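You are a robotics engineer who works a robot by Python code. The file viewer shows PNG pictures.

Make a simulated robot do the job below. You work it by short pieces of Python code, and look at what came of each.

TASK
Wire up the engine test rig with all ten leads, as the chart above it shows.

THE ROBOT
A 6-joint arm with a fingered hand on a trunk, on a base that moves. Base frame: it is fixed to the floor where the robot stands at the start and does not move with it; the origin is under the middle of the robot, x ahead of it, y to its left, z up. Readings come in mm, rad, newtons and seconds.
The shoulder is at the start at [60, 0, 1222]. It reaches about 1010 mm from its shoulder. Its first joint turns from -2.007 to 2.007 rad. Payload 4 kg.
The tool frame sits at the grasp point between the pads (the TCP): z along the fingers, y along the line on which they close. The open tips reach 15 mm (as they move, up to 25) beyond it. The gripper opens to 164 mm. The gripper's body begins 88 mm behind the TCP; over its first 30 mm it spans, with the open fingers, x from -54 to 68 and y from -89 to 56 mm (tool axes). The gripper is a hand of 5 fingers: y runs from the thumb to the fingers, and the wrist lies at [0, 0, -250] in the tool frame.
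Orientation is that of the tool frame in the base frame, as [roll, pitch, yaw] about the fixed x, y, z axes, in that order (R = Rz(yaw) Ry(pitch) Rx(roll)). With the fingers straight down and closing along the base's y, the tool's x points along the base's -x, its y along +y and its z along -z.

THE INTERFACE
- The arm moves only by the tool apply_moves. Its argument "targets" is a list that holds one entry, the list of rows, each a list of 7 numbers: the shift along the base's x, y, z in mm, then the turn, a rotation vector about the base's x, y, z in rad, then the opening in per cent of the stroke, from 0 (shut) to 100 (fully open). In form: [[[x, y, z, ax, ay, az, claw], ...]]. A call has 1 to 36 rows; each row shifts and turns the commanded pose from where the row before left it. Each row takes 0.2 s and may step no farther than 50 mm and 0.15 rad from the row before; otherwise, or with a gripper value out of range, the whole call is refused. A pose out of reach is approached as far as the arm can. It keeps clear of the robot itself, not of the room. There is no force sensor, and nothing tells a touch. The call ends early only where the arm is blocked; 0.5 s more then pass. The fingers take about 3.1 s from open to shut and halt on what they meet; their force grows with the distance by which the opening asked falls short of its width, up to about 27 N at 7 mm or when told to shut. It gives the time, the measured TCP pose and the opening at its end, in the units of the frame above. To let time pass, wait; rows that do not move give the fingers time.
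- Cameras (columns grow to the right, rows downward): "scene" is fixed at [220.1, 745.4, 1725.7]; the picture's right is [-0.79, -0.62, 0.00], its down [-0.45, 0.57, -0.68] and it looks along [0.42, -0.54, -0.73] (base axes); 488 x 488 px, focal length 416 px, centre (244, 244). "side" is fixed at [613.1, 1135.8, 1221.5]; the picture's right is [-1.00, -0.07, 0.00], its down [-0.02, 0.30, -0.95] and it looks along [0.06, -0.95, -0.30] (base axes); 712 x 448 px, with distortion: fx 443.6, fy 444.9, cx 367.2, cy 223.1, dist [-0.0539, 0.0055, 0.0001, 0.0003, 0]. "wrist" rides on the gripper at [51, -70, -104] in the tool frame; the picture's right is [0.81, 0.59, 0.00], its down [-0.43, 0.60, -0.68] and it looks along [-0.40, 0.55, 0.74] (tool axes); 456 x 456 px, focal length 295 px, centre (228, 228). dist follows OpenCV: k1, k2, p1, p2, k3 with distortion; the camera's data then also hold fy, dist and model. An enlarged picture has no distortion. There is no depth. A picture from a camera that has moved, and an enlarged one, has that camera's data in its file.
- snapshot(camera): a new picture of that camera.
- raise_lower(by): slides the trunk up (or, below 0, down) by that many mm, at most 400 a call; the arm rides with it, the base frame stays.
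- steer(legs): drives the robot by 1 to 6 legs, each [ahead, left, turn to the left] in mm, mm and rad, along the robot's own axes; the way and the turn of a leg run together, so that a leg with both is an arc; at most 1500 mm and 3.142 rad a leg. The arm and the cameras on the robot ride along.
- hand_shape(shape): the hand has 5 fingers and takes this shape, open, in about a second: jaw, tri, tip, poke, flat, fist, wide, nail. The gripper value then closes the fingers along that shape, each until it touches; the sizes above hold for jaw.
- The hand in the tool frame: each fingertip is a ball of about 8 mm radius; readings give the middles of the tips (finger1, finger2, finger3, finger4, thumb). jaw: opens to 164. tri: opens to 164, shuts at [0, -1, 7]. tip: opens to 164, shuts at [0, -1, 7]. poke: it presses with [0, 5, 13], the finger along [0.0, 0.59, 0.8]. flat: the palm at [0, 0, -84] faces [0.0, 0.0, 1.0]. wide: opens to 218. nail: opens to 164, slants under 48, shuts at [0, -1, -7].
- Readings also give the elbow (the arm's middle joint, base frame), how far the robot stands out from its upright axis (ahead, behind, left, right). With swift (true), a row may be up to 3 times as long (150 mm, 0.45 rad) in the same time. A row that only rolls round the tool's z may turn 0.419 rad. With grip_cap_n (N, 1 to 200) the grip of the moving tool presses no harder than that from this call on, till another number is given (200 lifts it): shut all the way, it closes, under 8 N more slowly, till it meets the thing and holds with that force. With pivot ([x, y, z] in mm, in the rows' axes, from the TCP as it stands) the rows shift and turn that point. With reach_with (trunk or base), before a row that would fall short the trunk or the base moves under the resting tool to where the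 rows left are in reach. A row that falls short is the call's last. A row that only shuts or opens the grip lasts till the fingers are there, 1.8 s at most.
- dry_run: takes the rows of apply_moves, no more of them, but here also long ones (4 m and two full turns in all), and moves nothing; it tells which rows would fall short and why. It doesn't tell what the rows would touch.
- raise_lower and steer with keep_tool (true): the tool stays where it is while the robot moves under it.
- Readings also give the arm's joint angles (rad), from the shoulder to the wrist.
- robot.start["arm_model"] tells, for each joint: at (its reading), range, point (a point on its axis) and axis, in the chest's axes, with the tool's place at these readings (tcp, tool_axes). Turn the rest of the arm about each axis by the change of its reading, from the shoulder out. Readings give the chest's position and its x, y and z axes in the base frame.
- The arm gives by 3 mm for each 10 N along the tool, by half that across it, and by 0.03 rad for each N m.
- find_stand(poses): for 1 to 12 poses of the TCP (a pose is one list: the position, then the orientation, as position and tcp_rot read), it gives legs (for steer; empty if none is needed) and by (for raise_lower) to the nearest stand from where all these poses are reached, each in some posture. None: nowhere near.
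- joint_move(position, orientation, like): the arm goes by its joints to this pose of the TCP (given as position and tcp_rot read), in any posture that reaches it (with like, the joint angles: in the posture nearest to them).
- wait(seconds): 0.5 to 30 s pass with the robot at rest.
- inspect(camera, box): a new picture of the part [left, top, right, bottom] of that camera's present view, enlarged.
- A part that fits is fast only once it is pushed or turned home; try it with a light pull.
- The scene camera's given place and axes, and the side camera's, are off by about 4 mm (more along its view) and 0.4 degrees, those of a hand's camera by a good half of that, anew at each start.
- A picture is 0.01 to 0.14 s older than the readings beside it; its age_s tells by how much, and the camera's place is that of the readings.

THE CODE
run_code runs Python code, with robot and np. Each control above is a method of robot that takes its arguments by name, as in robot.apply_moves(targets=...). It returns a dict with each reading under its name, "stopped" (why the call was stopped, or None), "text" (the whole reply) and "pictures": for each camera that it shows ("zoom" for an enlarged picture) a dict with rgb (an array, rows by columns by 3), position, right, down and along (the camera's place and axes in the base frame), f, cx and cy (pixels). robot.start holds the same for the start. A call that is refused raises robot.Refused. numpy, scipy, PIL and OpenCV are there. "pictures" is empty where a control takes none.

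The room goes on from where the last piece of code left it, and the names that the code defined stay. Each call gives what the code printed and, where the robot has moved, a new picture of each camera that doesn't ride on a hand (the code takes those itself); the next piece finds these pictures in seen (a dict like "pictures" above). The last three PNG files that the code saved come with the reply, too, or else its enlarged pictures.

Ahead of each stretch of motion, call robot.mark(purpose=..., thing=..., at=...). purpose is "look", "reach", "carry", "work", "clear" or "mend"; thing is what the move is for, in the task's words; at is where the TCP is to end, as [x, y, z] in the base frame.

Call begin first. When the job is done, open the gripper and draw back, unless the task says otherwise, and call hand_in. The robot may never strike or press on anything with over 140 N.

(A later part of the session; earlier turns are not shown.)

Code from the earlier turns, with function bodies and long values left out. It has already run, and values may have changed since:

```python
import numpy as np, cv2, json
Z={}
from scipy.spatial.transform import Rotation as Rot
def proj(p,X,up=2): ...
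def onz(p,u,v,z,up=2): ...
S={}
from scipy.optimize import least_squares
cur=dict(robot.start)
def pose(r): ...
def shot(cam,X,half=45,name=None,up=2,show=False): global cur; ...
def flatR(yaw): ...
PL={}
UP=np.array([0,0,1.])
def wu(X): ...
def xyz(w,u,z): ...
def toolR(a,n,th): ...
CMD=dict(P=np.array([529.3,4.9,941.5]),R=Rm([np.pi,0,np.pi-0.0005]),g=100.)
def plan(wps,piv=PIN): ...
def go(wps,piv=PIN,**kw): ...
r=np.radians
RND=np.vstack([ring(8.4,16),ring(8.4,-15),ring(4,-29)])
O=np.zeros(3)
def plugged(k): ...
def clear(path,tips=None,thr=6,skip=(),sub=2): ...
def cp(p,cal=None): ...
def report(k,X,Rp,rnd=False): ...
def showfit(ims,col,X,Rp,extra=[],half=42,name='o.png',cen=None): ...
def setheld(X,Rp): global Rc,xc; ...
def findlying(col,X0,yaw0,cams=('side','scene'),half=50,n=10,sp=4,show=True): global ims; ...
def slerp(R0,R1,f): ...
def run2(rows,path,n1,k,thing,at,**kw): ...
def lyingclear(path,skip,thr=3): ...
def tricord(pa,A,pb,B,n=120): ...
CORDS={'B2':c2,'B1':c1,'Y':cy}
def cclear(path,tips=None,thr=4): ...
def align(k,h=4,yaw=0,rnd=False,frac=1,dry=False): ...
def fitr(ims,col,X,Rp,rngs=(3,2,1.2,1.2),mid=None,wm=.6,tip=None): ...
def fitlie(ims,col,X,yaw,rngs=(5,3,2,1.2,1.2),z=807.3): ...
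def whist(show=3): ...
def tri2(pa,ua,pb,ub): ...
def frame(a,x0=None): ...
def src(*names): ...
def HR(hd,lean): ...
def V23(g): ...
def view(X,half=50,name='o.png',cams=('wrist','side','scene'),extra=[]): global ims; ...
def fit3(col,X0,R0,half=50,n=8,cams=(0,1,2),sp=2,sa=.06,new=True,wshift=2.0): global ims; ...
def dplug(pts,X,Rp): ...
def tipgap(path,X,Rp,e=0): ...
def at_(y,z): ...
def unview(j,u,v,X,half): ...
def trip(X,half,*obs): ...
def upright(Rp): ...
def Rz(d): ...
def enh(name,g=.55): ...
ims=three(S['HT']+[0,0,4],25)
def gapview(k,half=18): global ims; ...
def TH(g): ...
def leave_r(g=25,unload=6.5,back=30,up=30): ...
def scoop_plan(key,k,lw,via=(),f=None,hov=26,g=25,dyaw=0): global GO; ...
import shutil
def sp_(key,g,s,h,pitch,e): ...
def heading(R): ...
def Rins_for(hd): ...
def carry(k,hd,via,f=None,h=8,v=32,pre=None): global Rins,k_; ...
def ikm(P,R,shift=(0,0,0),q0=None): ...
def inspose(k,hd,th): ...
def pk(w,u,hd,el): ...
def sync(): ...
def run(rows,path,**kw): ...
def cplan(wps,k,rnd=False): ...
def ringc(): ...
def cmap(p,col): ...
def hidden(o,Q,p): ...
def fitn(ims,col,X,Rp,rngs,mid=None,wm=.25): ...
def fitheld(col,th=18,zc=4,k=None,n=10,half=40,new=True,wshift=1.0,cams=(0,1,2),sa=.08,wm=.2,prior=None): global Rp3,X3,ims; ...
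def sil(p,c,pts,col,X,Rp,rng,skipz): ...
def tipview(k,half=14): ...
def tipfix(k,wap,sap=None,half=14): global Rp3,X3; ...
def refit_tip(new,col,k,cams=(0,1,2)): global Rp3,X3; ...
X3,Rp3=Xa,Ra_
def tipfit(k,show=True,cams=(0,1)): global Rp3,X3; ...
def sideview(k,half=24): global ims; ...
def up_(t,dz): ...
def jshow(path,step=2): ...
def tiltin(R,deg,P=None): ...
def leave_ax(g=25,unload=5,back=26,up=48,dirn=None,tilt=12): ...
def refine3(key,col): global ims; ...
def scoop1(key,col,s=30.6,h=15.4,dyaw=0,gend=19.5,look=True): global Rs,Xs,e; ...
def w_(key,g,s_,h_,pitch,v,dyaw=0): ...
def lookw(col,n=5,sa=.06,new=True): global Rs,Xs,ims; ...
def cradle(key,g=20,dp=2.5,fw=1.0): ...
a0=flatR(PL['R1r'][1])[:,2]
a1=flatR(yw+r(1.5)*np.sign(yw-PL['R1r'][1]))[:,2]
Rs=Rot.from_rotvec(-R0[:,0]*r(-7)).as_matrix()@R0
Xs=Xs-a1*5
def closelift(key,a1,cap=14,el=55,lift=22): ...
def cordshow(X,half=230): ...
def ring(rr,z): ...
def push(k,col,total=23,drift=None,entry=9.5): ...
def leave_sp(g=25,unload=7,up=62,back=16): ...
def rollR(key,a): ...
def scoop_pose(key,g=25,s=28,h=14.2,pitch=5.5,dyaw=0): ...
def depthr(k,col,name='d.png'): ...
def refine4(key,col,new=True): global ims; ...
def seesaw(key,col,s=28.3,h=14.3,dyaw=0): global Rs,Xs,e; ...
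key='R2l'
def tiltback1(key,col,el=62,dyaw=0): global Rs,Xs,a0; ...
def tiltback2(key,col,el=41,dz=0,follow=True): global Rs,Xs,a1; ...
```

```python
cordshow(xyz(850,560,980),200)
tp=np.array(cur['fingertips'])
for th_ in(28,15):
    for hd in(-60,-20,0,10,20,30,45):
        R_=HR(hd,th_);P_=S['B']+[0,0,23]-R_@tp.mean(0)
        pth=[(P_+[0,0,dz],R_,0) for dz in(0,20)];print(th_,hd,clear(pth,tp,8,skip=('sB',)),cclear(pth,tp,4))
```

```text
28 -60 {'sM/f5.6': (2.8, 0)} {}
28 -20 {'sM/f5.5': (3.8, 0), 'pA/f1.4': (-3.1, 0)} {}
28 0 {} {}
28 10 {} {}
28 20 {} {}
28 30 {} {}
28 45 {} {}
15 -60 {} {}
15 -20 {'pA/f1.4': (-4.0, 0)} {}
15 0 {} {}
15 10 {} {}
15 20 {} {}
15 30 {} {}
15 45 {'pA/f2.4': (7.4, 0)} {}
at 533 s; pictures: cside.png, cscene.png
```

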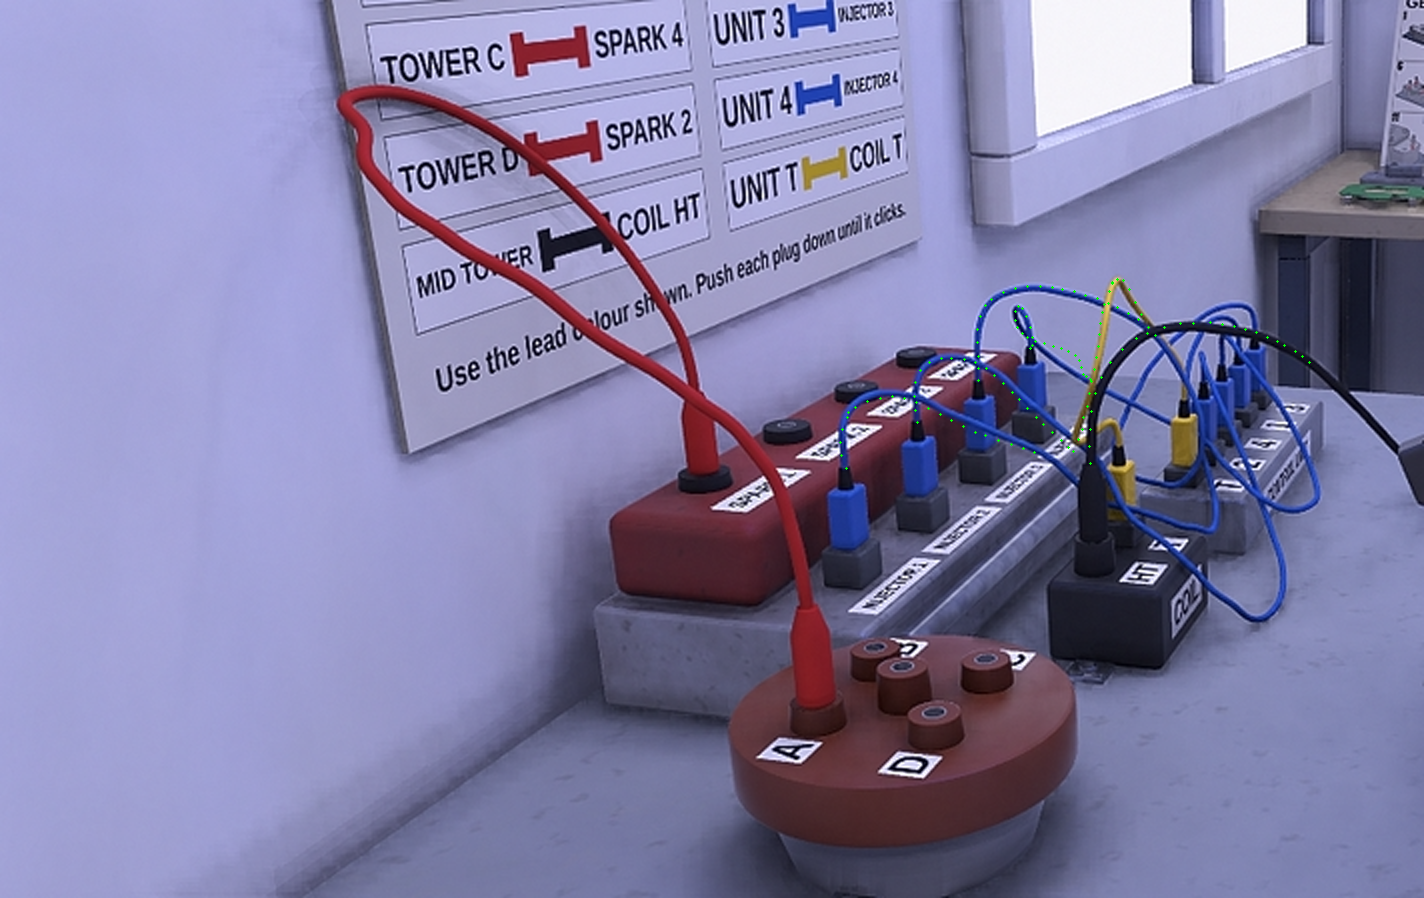

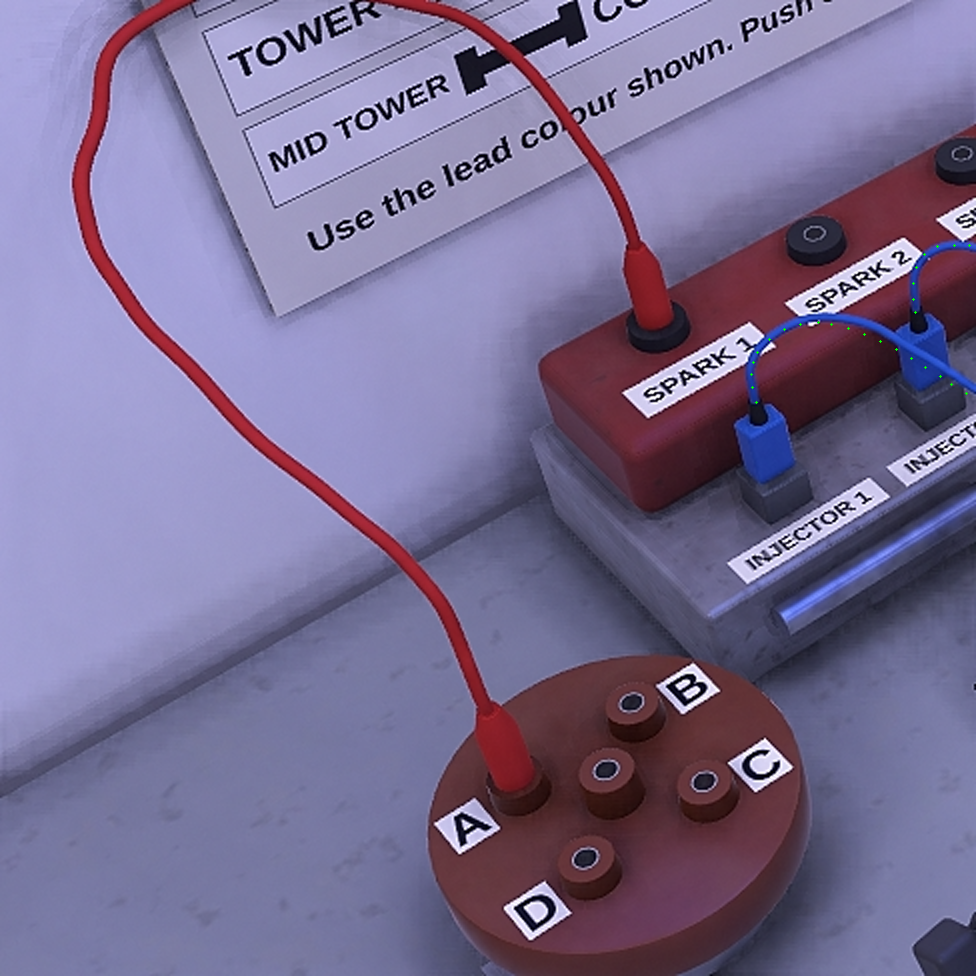

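```python
CORDS['R1']=tricord(Z['cside'],[(808,605),(795,535),(775,475),(745,435),(690,395),(600,335),(520,275),(430,225),(370,170)],Z['cscene'],[(487,710),(465,655),(440,600),(400,555),(330,495),(255,440),(170,350),(110,275),(82,190)],60)
print([wu(x).round(0).astype(int).tolist() for x in CORDS['R1'][::8]])
k='B';Rins=Rins_for(18)
wps=[(xyz(520,590,880),slerp(CMD['R'],Rins,.25),None,26),(xyz(640,555,925),slerp(CMD['R'],Rins,.7),None,34),(xyz(745,540,925),slerp(CMD['R'],Rins,.97),None,34),(S[k]+xyz(-8,-2,28),Rins,None,24),(S[k]+[0,0,14],Rins,None,14)]
rows,path=cplan(wps,k,True);jshow(path);run(rows,path);print(cur['fingertips'])
fitheld('red',k=k,prior=True,n=8,wm=.02,sa=.1);tipfit(k,show=False)
```

```text
[[792, 607, 927], [798, 605, 967], [810, 608, 1001], [832, 617, 1023], [854, 629, 1046], [877, 638, 1068], [906, 641, 1086], [937, 641, 1104]]
20 rows; path {} {} | home {}
max step 10.0 at 0 J5 [30.0, 28.0, 28.0, 28.0, 27.0, 26.0, 23.0, 20.0, 18.0, 18.0] J4 [82.0, 63.0, 45.0, 31.0, 20.0, 10.0, 4.0, -1.0, -3.0, -2.0] J6 end 6.0 J3 max 133.0
t 537.7 err [-0.5  2.   0.3] [-0.15, 0.04, -0.16] w 24.8
[[12.7, -3.8, 3.5], [10.0, 12.1, 2.3], [-9.8, 10.7, 3.7], [-13.6, -3.8, 3.0], [0.0, -13.5, 2.4]]
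wrist [ 1.5 -2.5] 0.21; side [-0.1 -0.3] 0.21; scene [-0.1  0. ] 0.2; 
[35, 24, 48, 40, 2, 9] [ 2.7  2.9 15.4] [1.9 3.3] | [36, 24, 48, 40, 0, 9] [ 2.7  2.9 15.4] [1.9 3.3] | [37, 23, 47, 40, 2, 9] [ 2.7  2.9 15.5] [1.9 3.3] | 
theta 25.9 skew 1.8 tips in plug [[15.2, -4.0, -5.3], [12.8, 9.8, -13.4], [-7.1, 9.2, -12.1], [-11.1, -4.2, -6.6], [2.4, -13.2, -2.4]]
tip-socket (w,u,z) [ 2.7  2.9 15.4] lean w,u deg [1.9 3.3] 
pin [24, 40] moved [-0.  -0.  -0.2] tip-socket (w,u,z) [ 2.7  2.9 15.2] lean w,u deg [1.8 3.3]
at 540 s; pictures: scene, side, o.png
```

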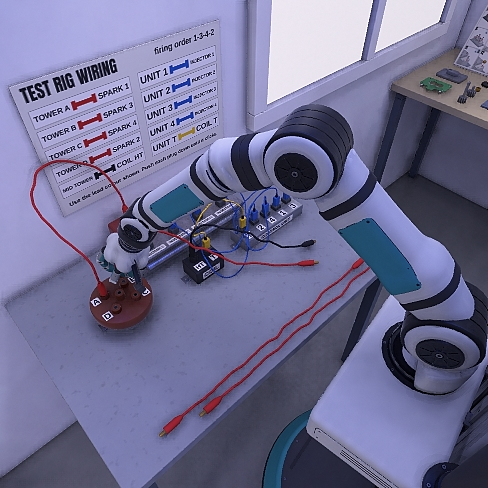

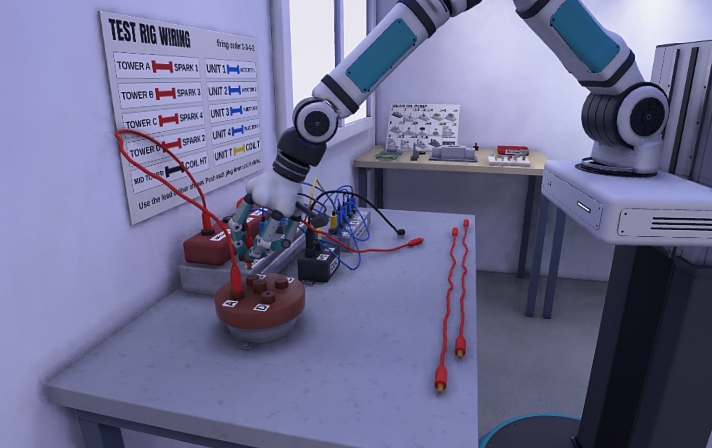

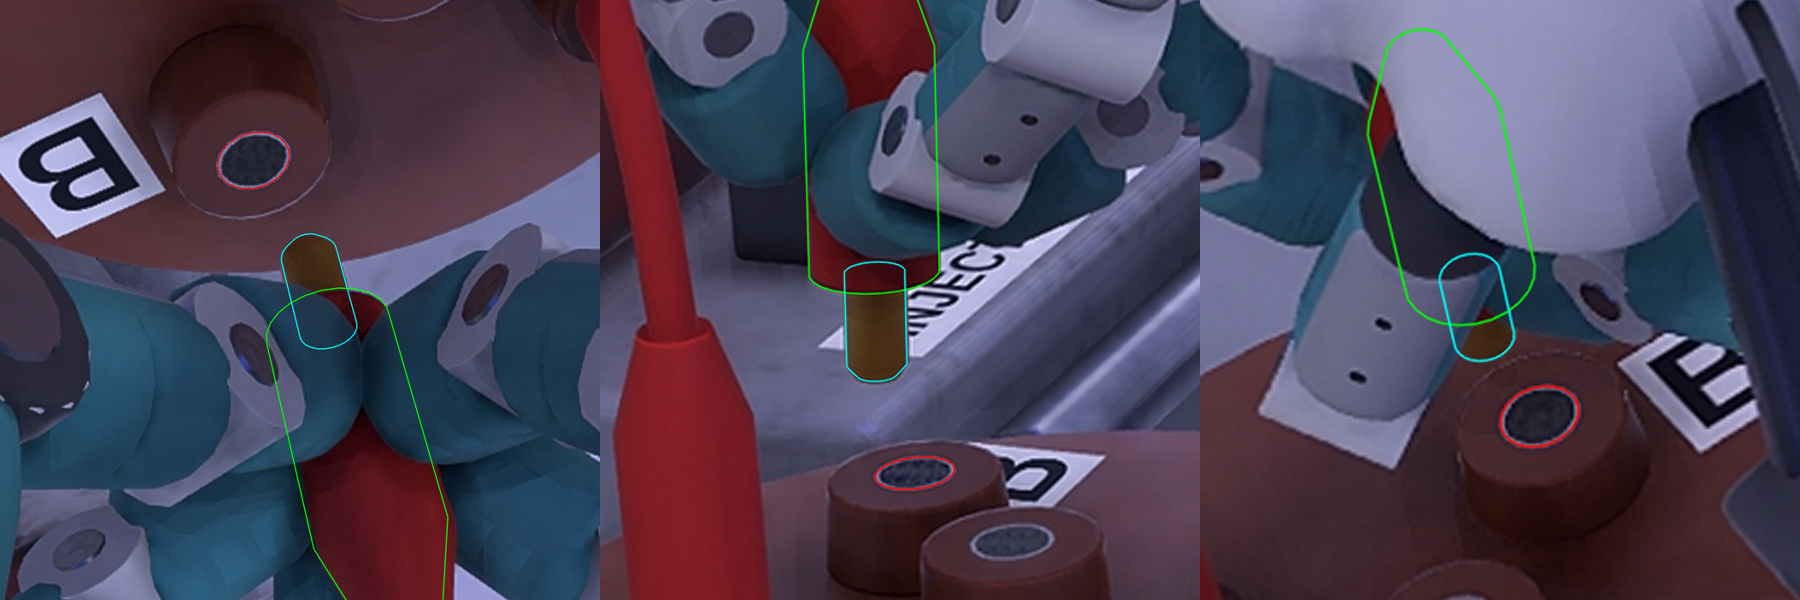

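```python
def finish(k,col,tol=1.6,**kw):
    align(k,3.2,rnd=True);fitheld(col,k=k,prior=True,n=2,wm=.02);tipfit(k)
    d=wu(X3+30.5*Rp3[:,2]-S[k]);lean=np.degrees(np.arccos(-Rp3[2,2]))
    if np.hypot(*d[:2])<tol+.8 and 1.2<d[2]<5.5 and lean<3.5: push(k,col,**kw)
    else: print('not pushed')
finish('B','red')
```

```text
clear {} home {}
t 543.9 err [-0.3  2.8 -0.2] [-0.01, -0.21, -0.41] w 23.9
wrist [-0.1 -1.9] 0.18; side [ 0.  -0.3] 0.2; scene [-0.1  0.1] 0.16; 
[27, 19, 51, 37, 0, 7] [2.6 0.6 3.6] [3.8 1.3] | [26, 19, 51, 37, 0, 7] [2.6 0.6 3.6] [3.9 1.3] | 
theta 22.1 skew 1.8 tips in plug [[16.2, -3.7, -5.0], [12.8, 9.6, -10.3], [-6.1, 9.8, -11.0], [-10.0, -3.9, -6.3], [3.5, -13.2, -2.8]]
tip-socket (w,u,z) [2.6 0.6 3.6] lean w,u deg [3.8 1.3] 
pin [20, 40] moved [ 0.1 -0.1 -0.3] tip-socket (w,u,z) [2.7 0.5 3.2] lean w,u deg [3.9 1.2] 
not pushed
at 546 s; pictures: scene, side, o.png, t.png
```

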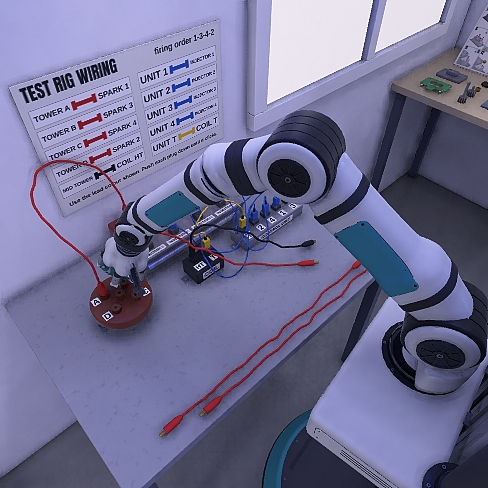

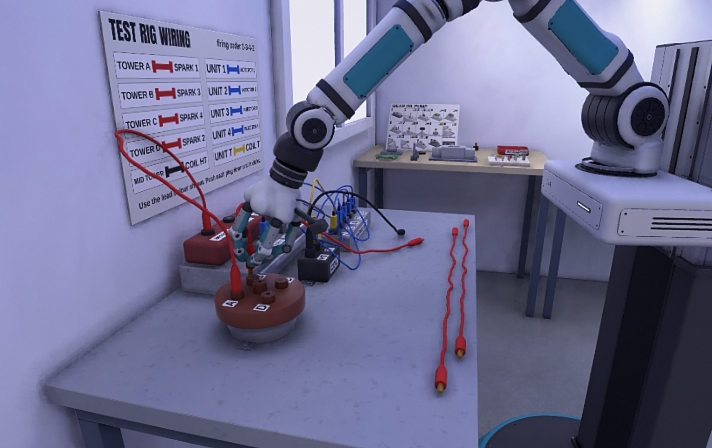

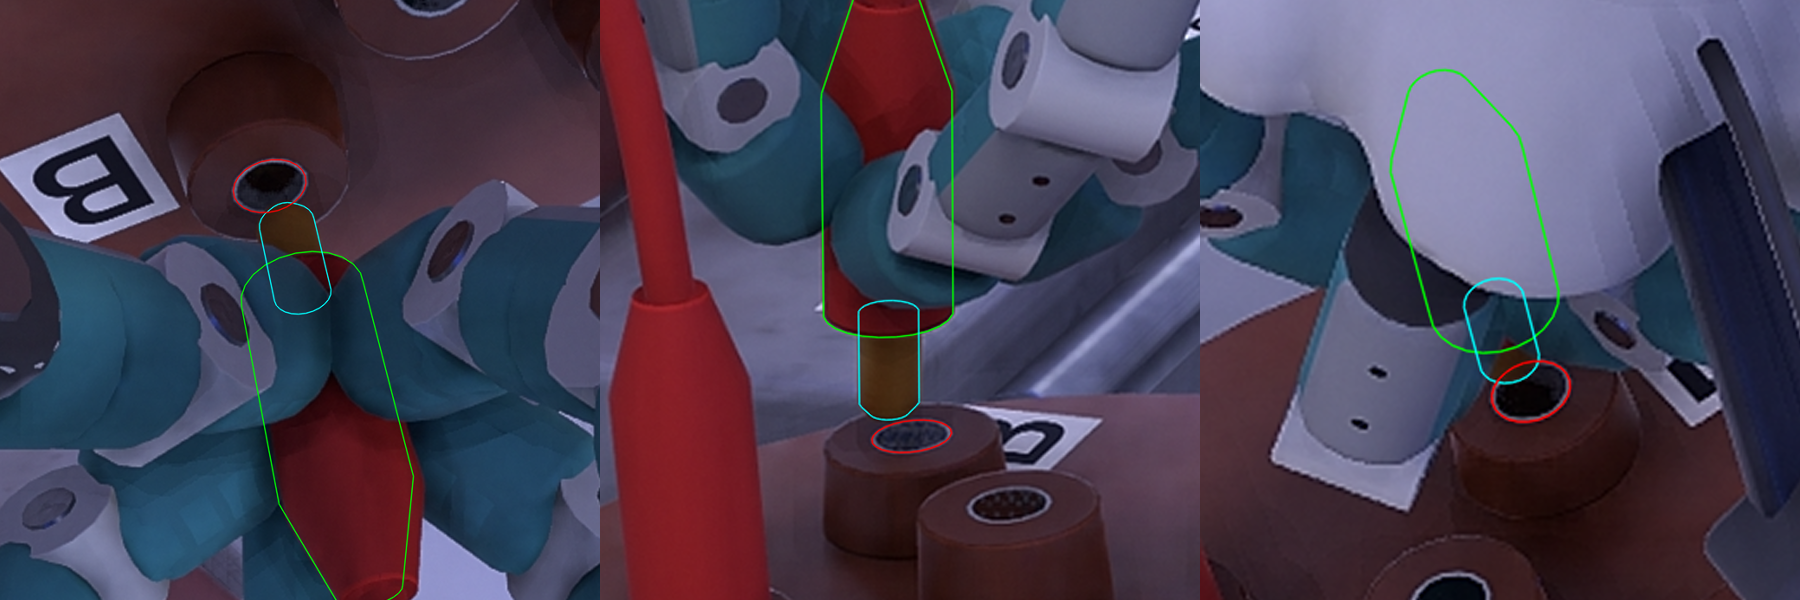

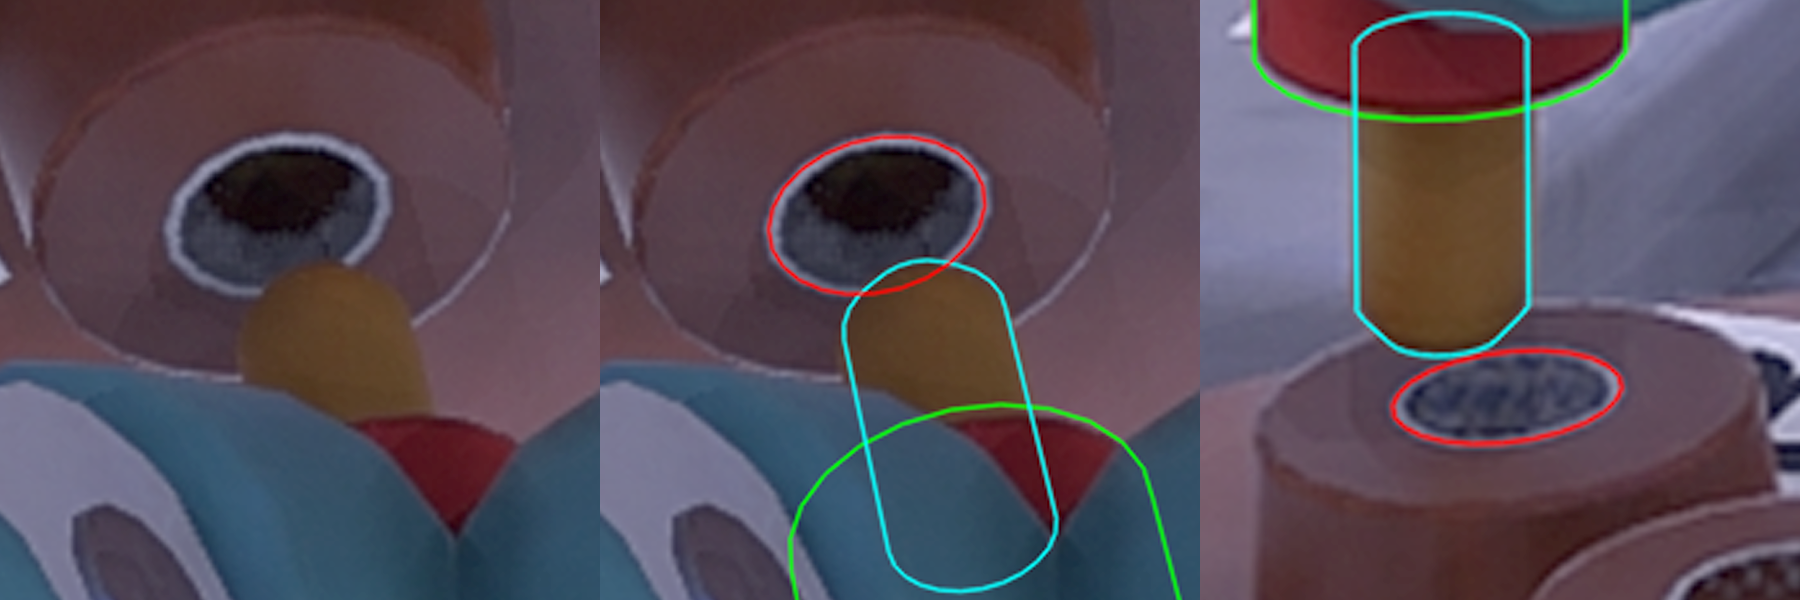

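```python
def creep(deg):
    global X3,Rp3
    P,R=pose(cur);v=np.cross(Rp3[:,2],R[:,2]);v/=np.linalg.norm(v);Rr=Rot.from_rotvec(v*r(deg)).as_matrix();m=X3-5*Rp3[:,2];X3=m+Rr@(X3-m);Rp3=Rr@Rp3;setheld(X3,Rp3)
creep(1.5);report('B',X3,Rp3,True);push('B','red')
```

```text
tip-socket (w,u,z) [3.6 0.7 3.3] lean w,u deg [5.3 1.6] 
clear {}
t 548.5 err [-0.9  2.   0.6] [0.07, -0.05, 0.12] w 22.9
t 549.8 err [-2.1  1.4  9.9] [0.21, -0.2, 0.07] w 23.3
[[11.8, -4.3, 2.2], [8.9, 11.8, 4.8], [-10.7, 9.8, 4.1], [-13.5, -1.4, 3.2], [-0.7, -10.6, 2.3]] -4.2
at 550 s; pictures: scene, side, o.png
```

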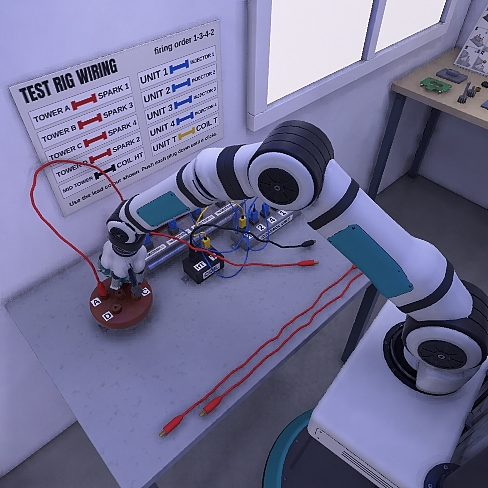

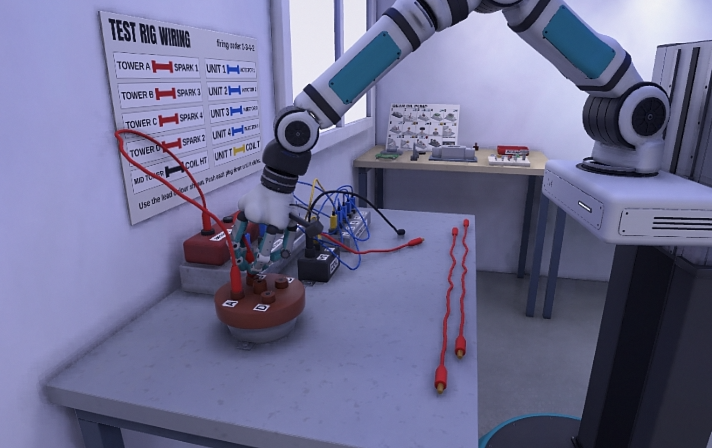

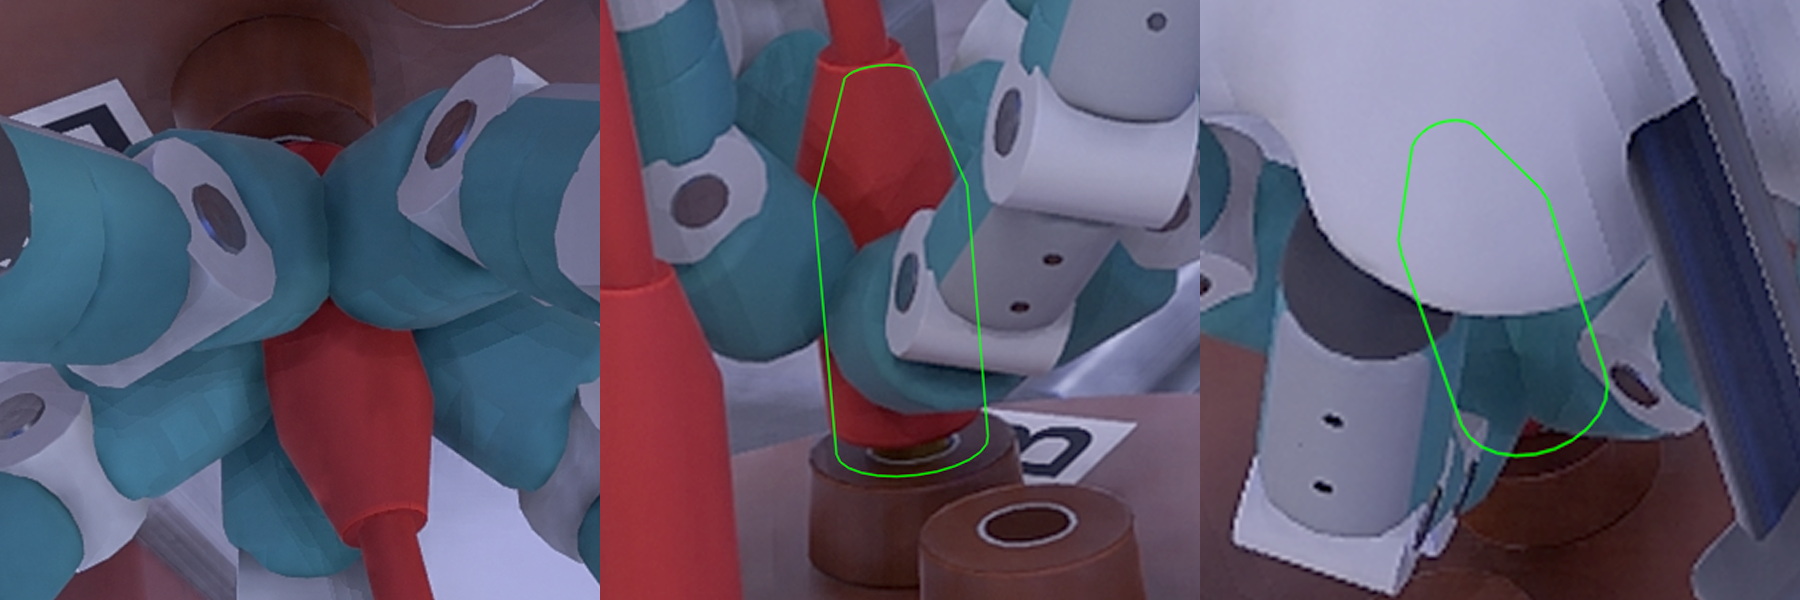

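```python
def leanfit(k,col,dep=11):
    "lean of a plug whose pin is in the socket, from the pictures in ims"
    cs=[cp(p) for p in ims];pv=S[k]-[0,0,4];x=np.array([0,0,dep],float)
    def pose_(x): a=xyz(x[0],x[1],-1);a/=np.linalg.norm(a);return pv-a*(34.5-x[2]),frame(a)
    for rng in(4,3,2,1.2,1):
        X,Rp=pose_(x);E=[(c,sil(p,c,RND,col,X,Rp,rng,-29)) for p,c in zip(ims,cs)];n=[0 if t[1] is None else len(t[1][0]) for t in E];E=[t for t in E if t[1] is not None]
        x=least_squares(lambda x:np.concatenate([((proj(c,t[0]@pose_(x)[1].T+pose_(x)[0],1)-t[2])*t[1]).sum(1)/t[3] for c,t in E]+[x[:2]*3]),x,loss='cauchy',f_scale=max(.3,rng/4)).x
    print(n,'top leans (w,u) deg',np.degrees(-x[:2]).round(1),'depth %.1f'%x[2]);return pose_(x)
ims[0]['shift']=-(-0.1*cp(ims[0])['right']-1.9*cp(ims[0])['down'])
Xf,Rf=leanfit('B','red');showfit(ims,'red',Xf,Rf,[],half=34,cen=S['B']+[0,0,18])
```

```text
[56, 49, 0] top leans (w,u) deg [0.3 4.1] depth 8.5
at 550 s; pictures: o.png
```

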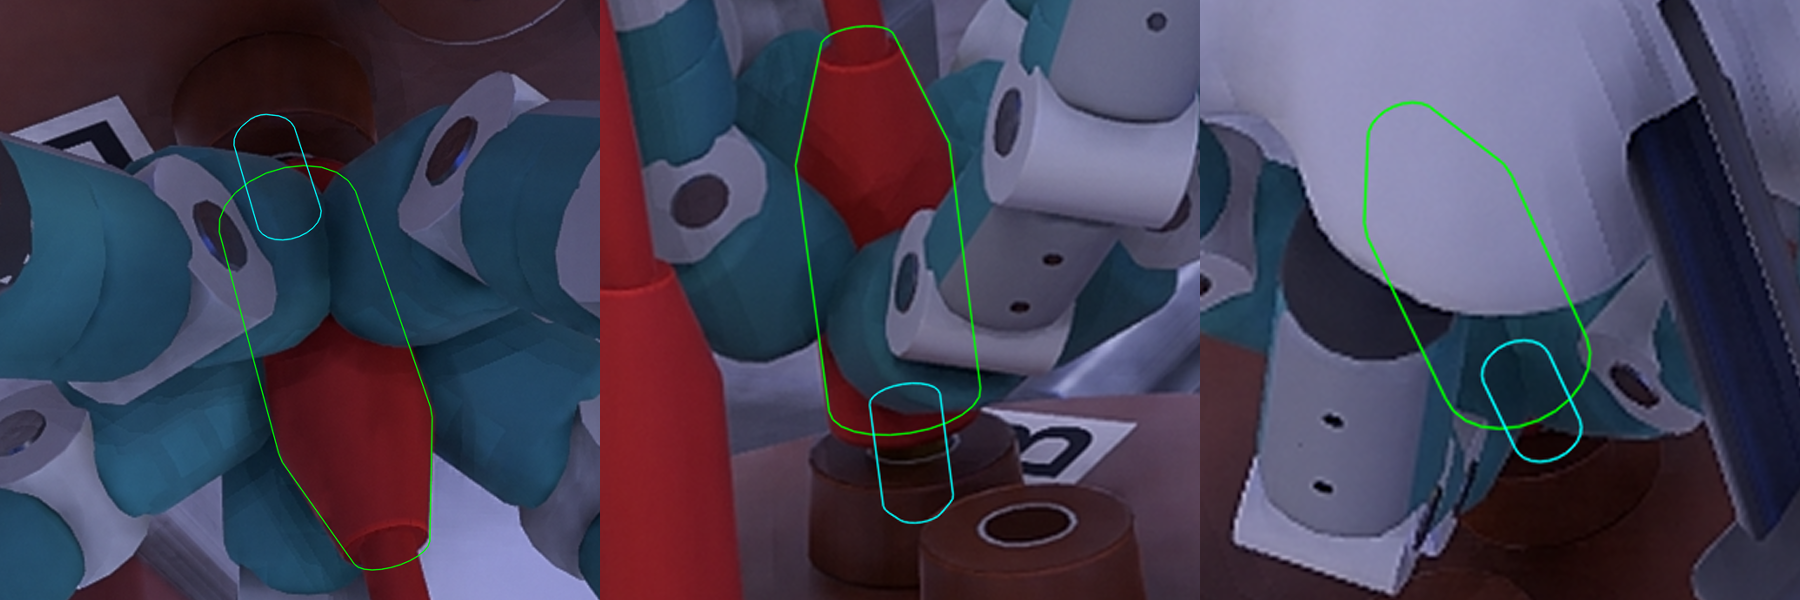

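```python
z0=cur['position'][2];P0=CMD['P'].copy()
go([(P0+xyz(-.8,-2.2,0),None,0,1.3),(P0+xyz(-.8,-2.4,-2),None,0,1.1)],O);print(cur['fingertips'],round(cur['position'][2]-z0,1));sideview('B')
```

```text
t 550.8 err [-0.2  3.8  8.3] [0.33, -0.18, 0.07] w 23.3
[[11.8, -4.3, 2.2], [8.9, 11.8, 4.8], [-10.7, 9.8, 4.1], [-13.5, -1.4, 3.2], [-0.7, -10.6, 2.3]] -3.6
at 551 s; pictures: scene, side, o.png
```

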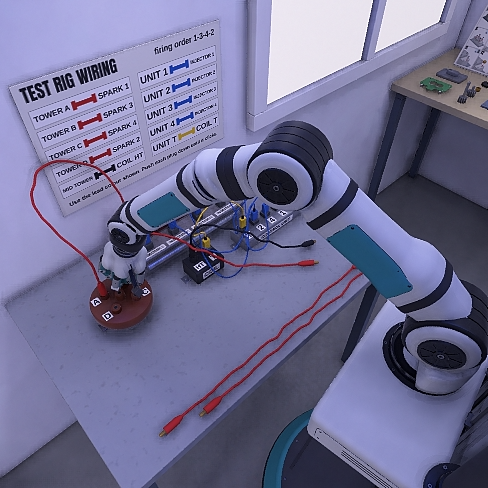

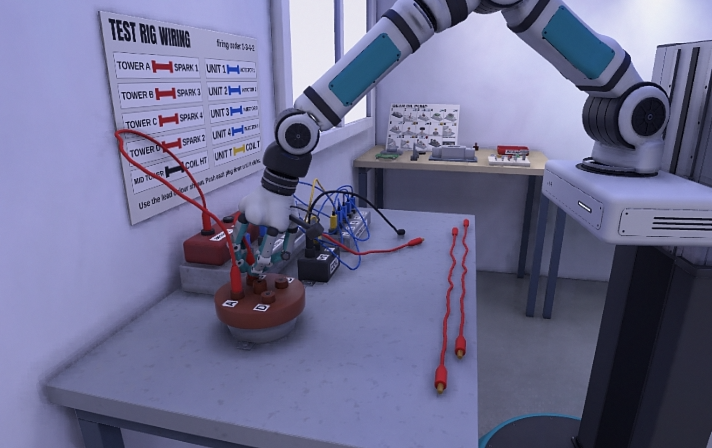

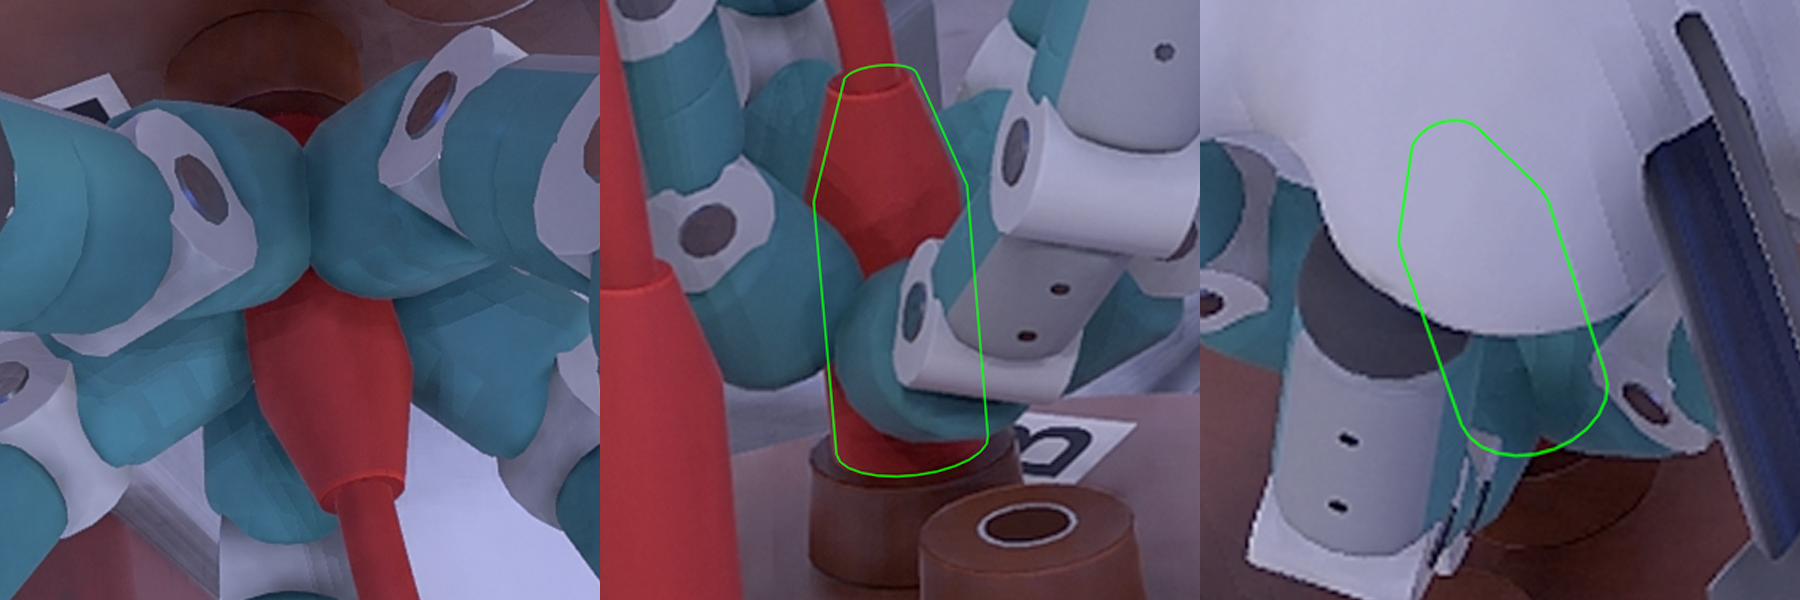

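```python
plugged('B')
cordshow(xyz(680,330,900),270)
```

```text
at 551 s; pictures: cside.png, cscene.png
```

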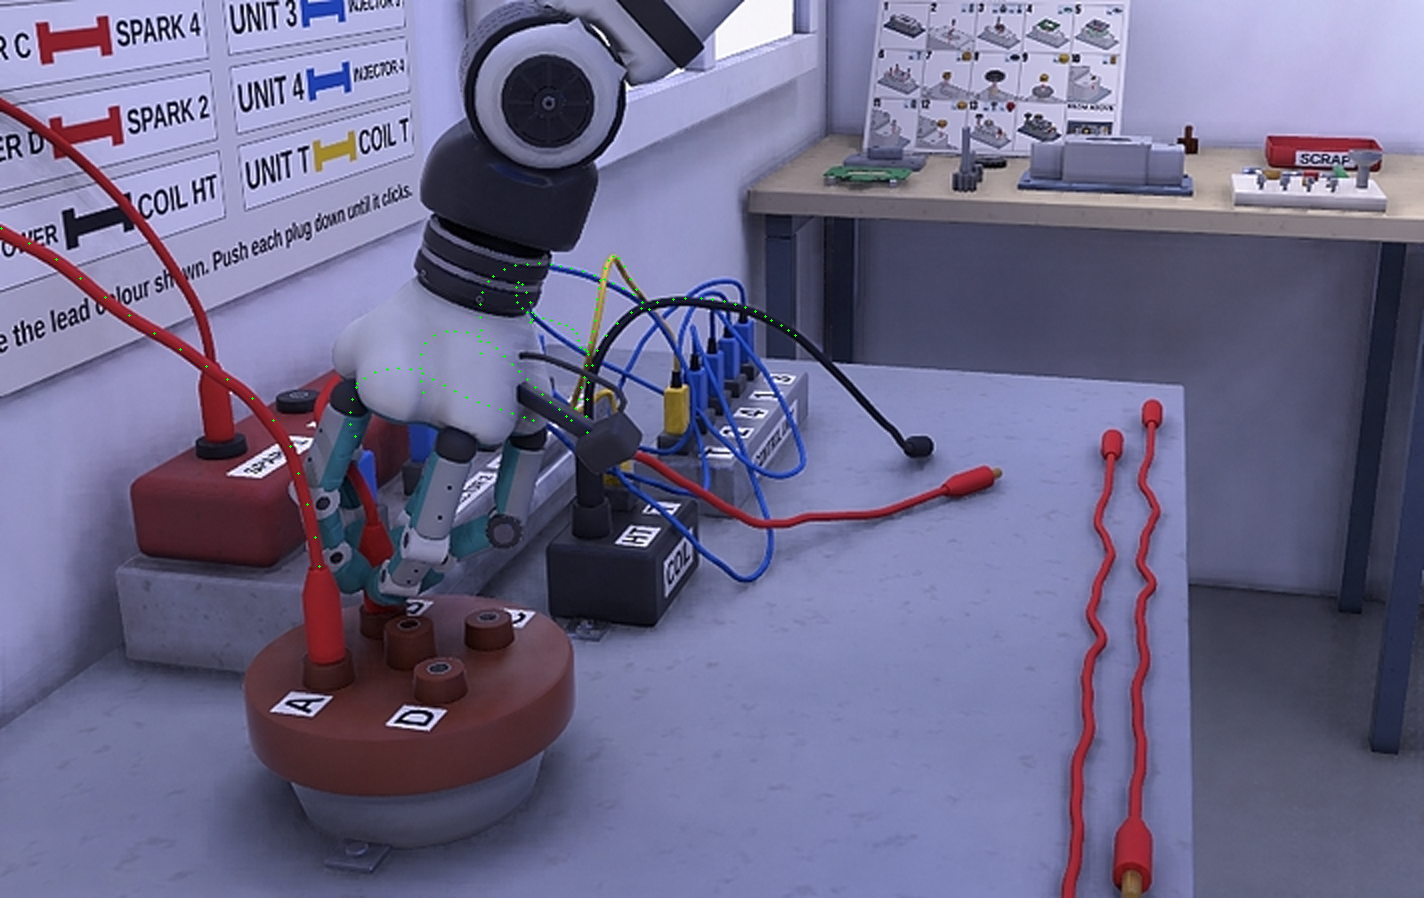

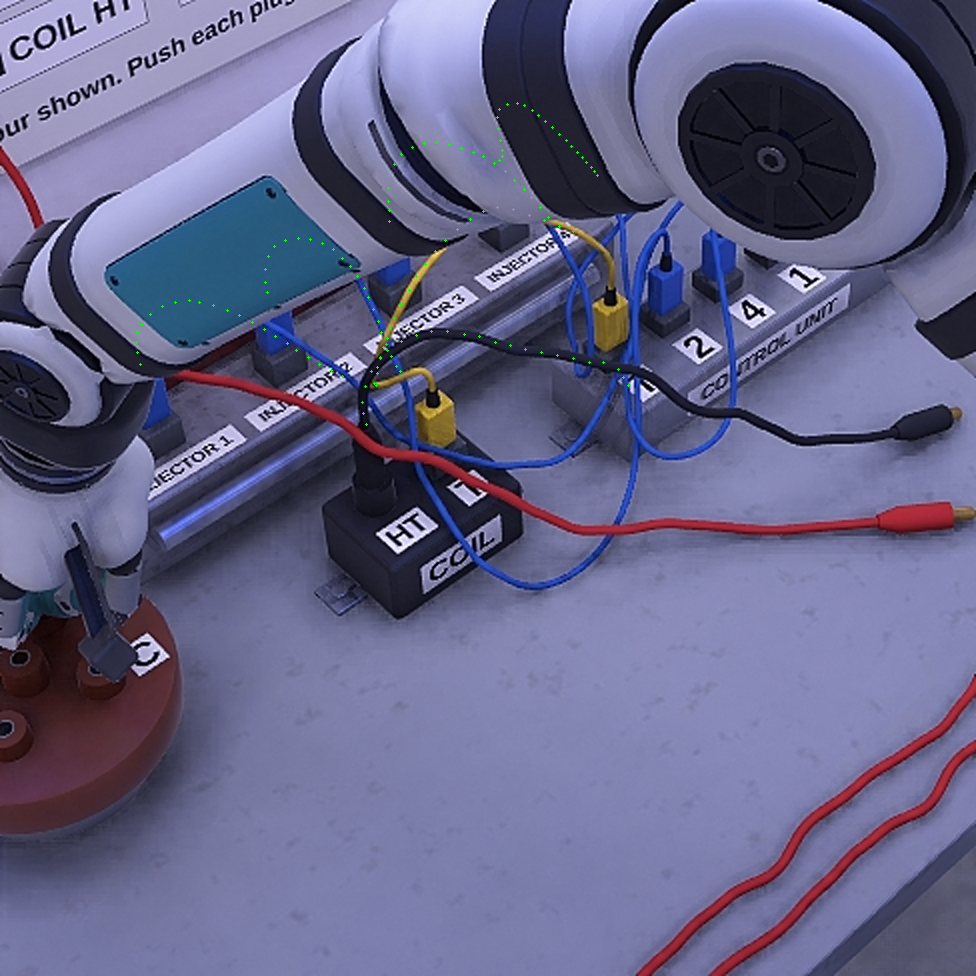

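```python
CORDS['K']=tricord(Z['cside'],[(588,440),(592,360),(615,322),(660,302),(710,303),(770,320),(830,365),(875,415),(905,445)],Z['cscene'],[(367,425),(366,375),(395,342),(450,333),(520,352),(620,368),(700,410),(745,413),(800,440),(890,433)],80)
CORDS['R2']=tricord(Z['cside'],[(640,455),(700,490),(765,523),(810,518),(880,513),(945,490)],Z['cscene'],[(400,455),(440,460),(520,505),(580,530),(665,522),(780,528),(878,520)],50)
for k_ in('K','R2'): print(k_,[wu(x).round(0).astype(int).tolist() for x in CORDS[k_][::9]])
c=cp(Z['cscene']);A_=onz(c,878,520,807.3,2);B_=onz(c,975,514,807.3,2);d=B_-A_;d/=np.linalg.norm(d)
X,yw=findlying('red',A_+29*d,np.arctan2(d[1],d[0]),n=4,sp=2);PL['R2r']=fitlie(ims,'red',X,yw);print(wu(PL['R2r'][0]),np.degrees(PL['R2r'][1])+9);shutil.copy('o.png','d.png')
t1=tri2(Z['cside'],(905,445),Z['cscene'],(893,432));B_=onz(c,962,412,805,2);print(wu(t1),wu(B_));d=B_-t1;d/=np.linalg.norm(d)
ims=[shot(cc,t1+29*d,50) for cc in('side','scene')];XK,RK,sc=fitr(ims,'black',t1+29*d,frame(d),rngs=(5,3,2,1.2,1.2));print(sc,wu(XK),wu(RK[:,2]).round(2).tolist());showfit(ims,'black',XK,RK,half=50)
PL['Kr']=(XK,np.arctan2(RK[1,2],RK[0,2]))
key='R2r'
for dy in(0,10,20):
    a=flatR(PL[key][1]+r(dy))[:,2];Q=PL[key][0]-14*a+[0,0,3];pth=[(Q-toolR(a,-UP,r(el))@V23(20),toolR(a,-UP,r(el)),20) for el in(84,70,55,48,41)]
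    print(dy,{k_:v for k_,v in cclear(pth,None,10).items() if not k_.startswith('R2')},clear(pth,None,8,skip=('table',)),lyingclear(pth,[key]))
```

```text
K [[755, 354, 909], [751, 359, 942], [745, 342, 971], [723, 323, 986], [695, 309, 987], [672, 281, 975], [654, 249, 956], [632, 223, 928], [621, 177, 893], [601, 142, 854], [601, 75, 822]]
R2 [[725, 353, 903], [708, 316, 875], [680, 289, 842], [657, 248, 821], [630, 197, 808], [595, 161, 802]]
inliers 211 fit n [99, 129] mad 0.1 X(wu) [547.1  99.8 806.2] axis [-0.601, -0.799, 0.014]
[546.6 101.  807.3] -125.71553644513887
[600.9  71.9 821. ] [590.1  14.6 805. ]
[57, 97] [596.1  43.  810.8] [-0.12, -0.95, -0.28]
0 {'K/f3': (-6.0, 0), 'K/palm': (-12.5, 3), 'K/neck': (-18.8, 4), 'K/wrist': (-32.9, 4)} {} {}
10 {'K/f3': (-7.3, 1), 'K/palm': (-13.7, 3), 'K/neck': (-6.6, 4), 'K/wrist': (-19.9, 4)} {} {}
20 {'K/f3': (-2.7, 0), 'K/f4': (8.5, 4), 'K/palm': (-4.9, 4), 'K/wrist': (3.8, 4)} {} {}
at 551 s; pictures: d.png, o.png
```

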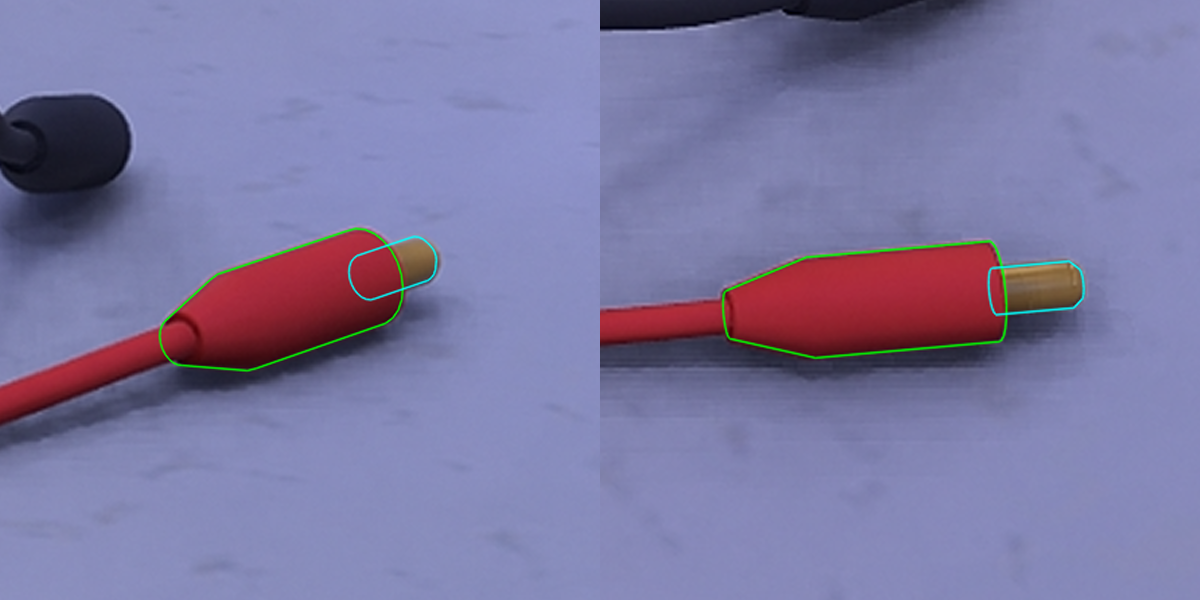

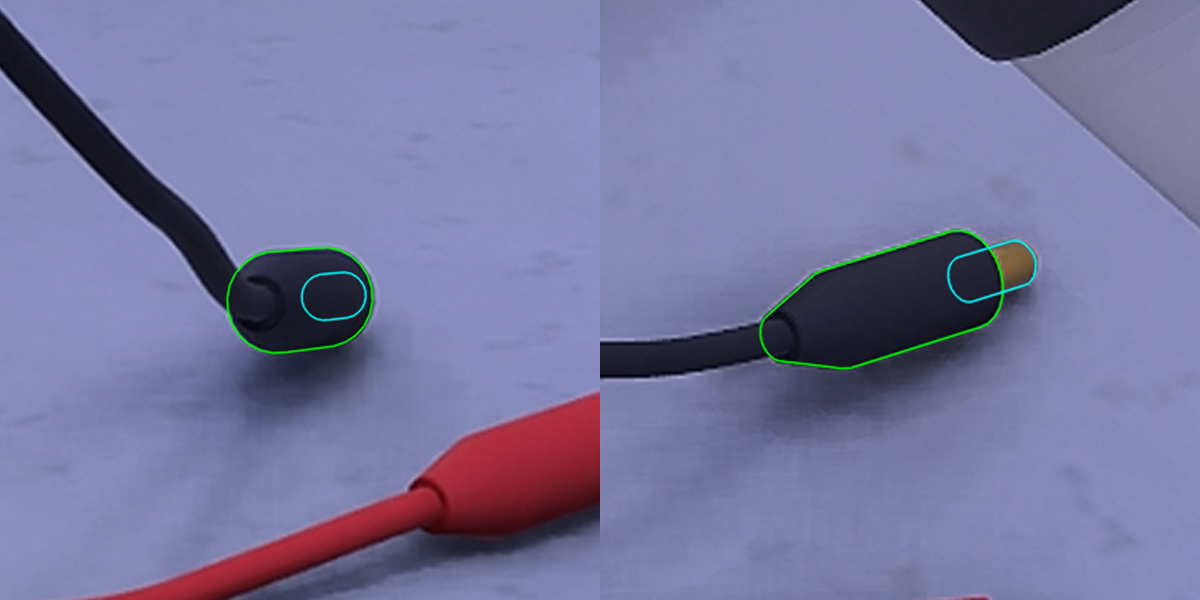

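```python
path=scoop_plan('R2r','B',leave_ax(unload=8,back=32,up=52,tilt=8),via=[xyz(690,540,975),xyz(570,420,950),xyz(515,200,900)],f=[.1,.5,.95]);jshow(path)
run2(*GO);depthr('B','red');refine4('R2r','red')
```

```text
25 {'sM/f1.7': (2.4, 0)} {'R1/f2': (2.9, 1), 'K/f3': (1.1, 22)} | pick {} {} every row is in reach
max step 9.0 at 8 J5 [28.0, 28.0, 22.0, 17.0, 19.0, 21.0, 23.0, 26.0, 28.0, 30.0, 31.0, 32.0, 29.0] J4 [-6.0, -6.0, -8.0, -10.0, -10.0, -2.0, 2.0, 3.0, 2.0, -4.0, -8.0, -10.0, -11.0] J6 end -67.0 J3 max 132.0
t 553.3 err [-1.9  1.7  1.5] [-0.18, 0.24, 0.07] w 40.3
t 558.4 err [-0.4  2.8  0.8] [0.1, -0.1, 0.16] w 40.2
B [105, 0, 104, 0] tip-socket (w,u,z) [ -0.7   0.6 -14.7] lean w,u deg [-2.4  1.5] 
20 moved [-5.6 12.2  0. ] -16.1
at 558 s; pictures: scene, side, d.png, o.png
```

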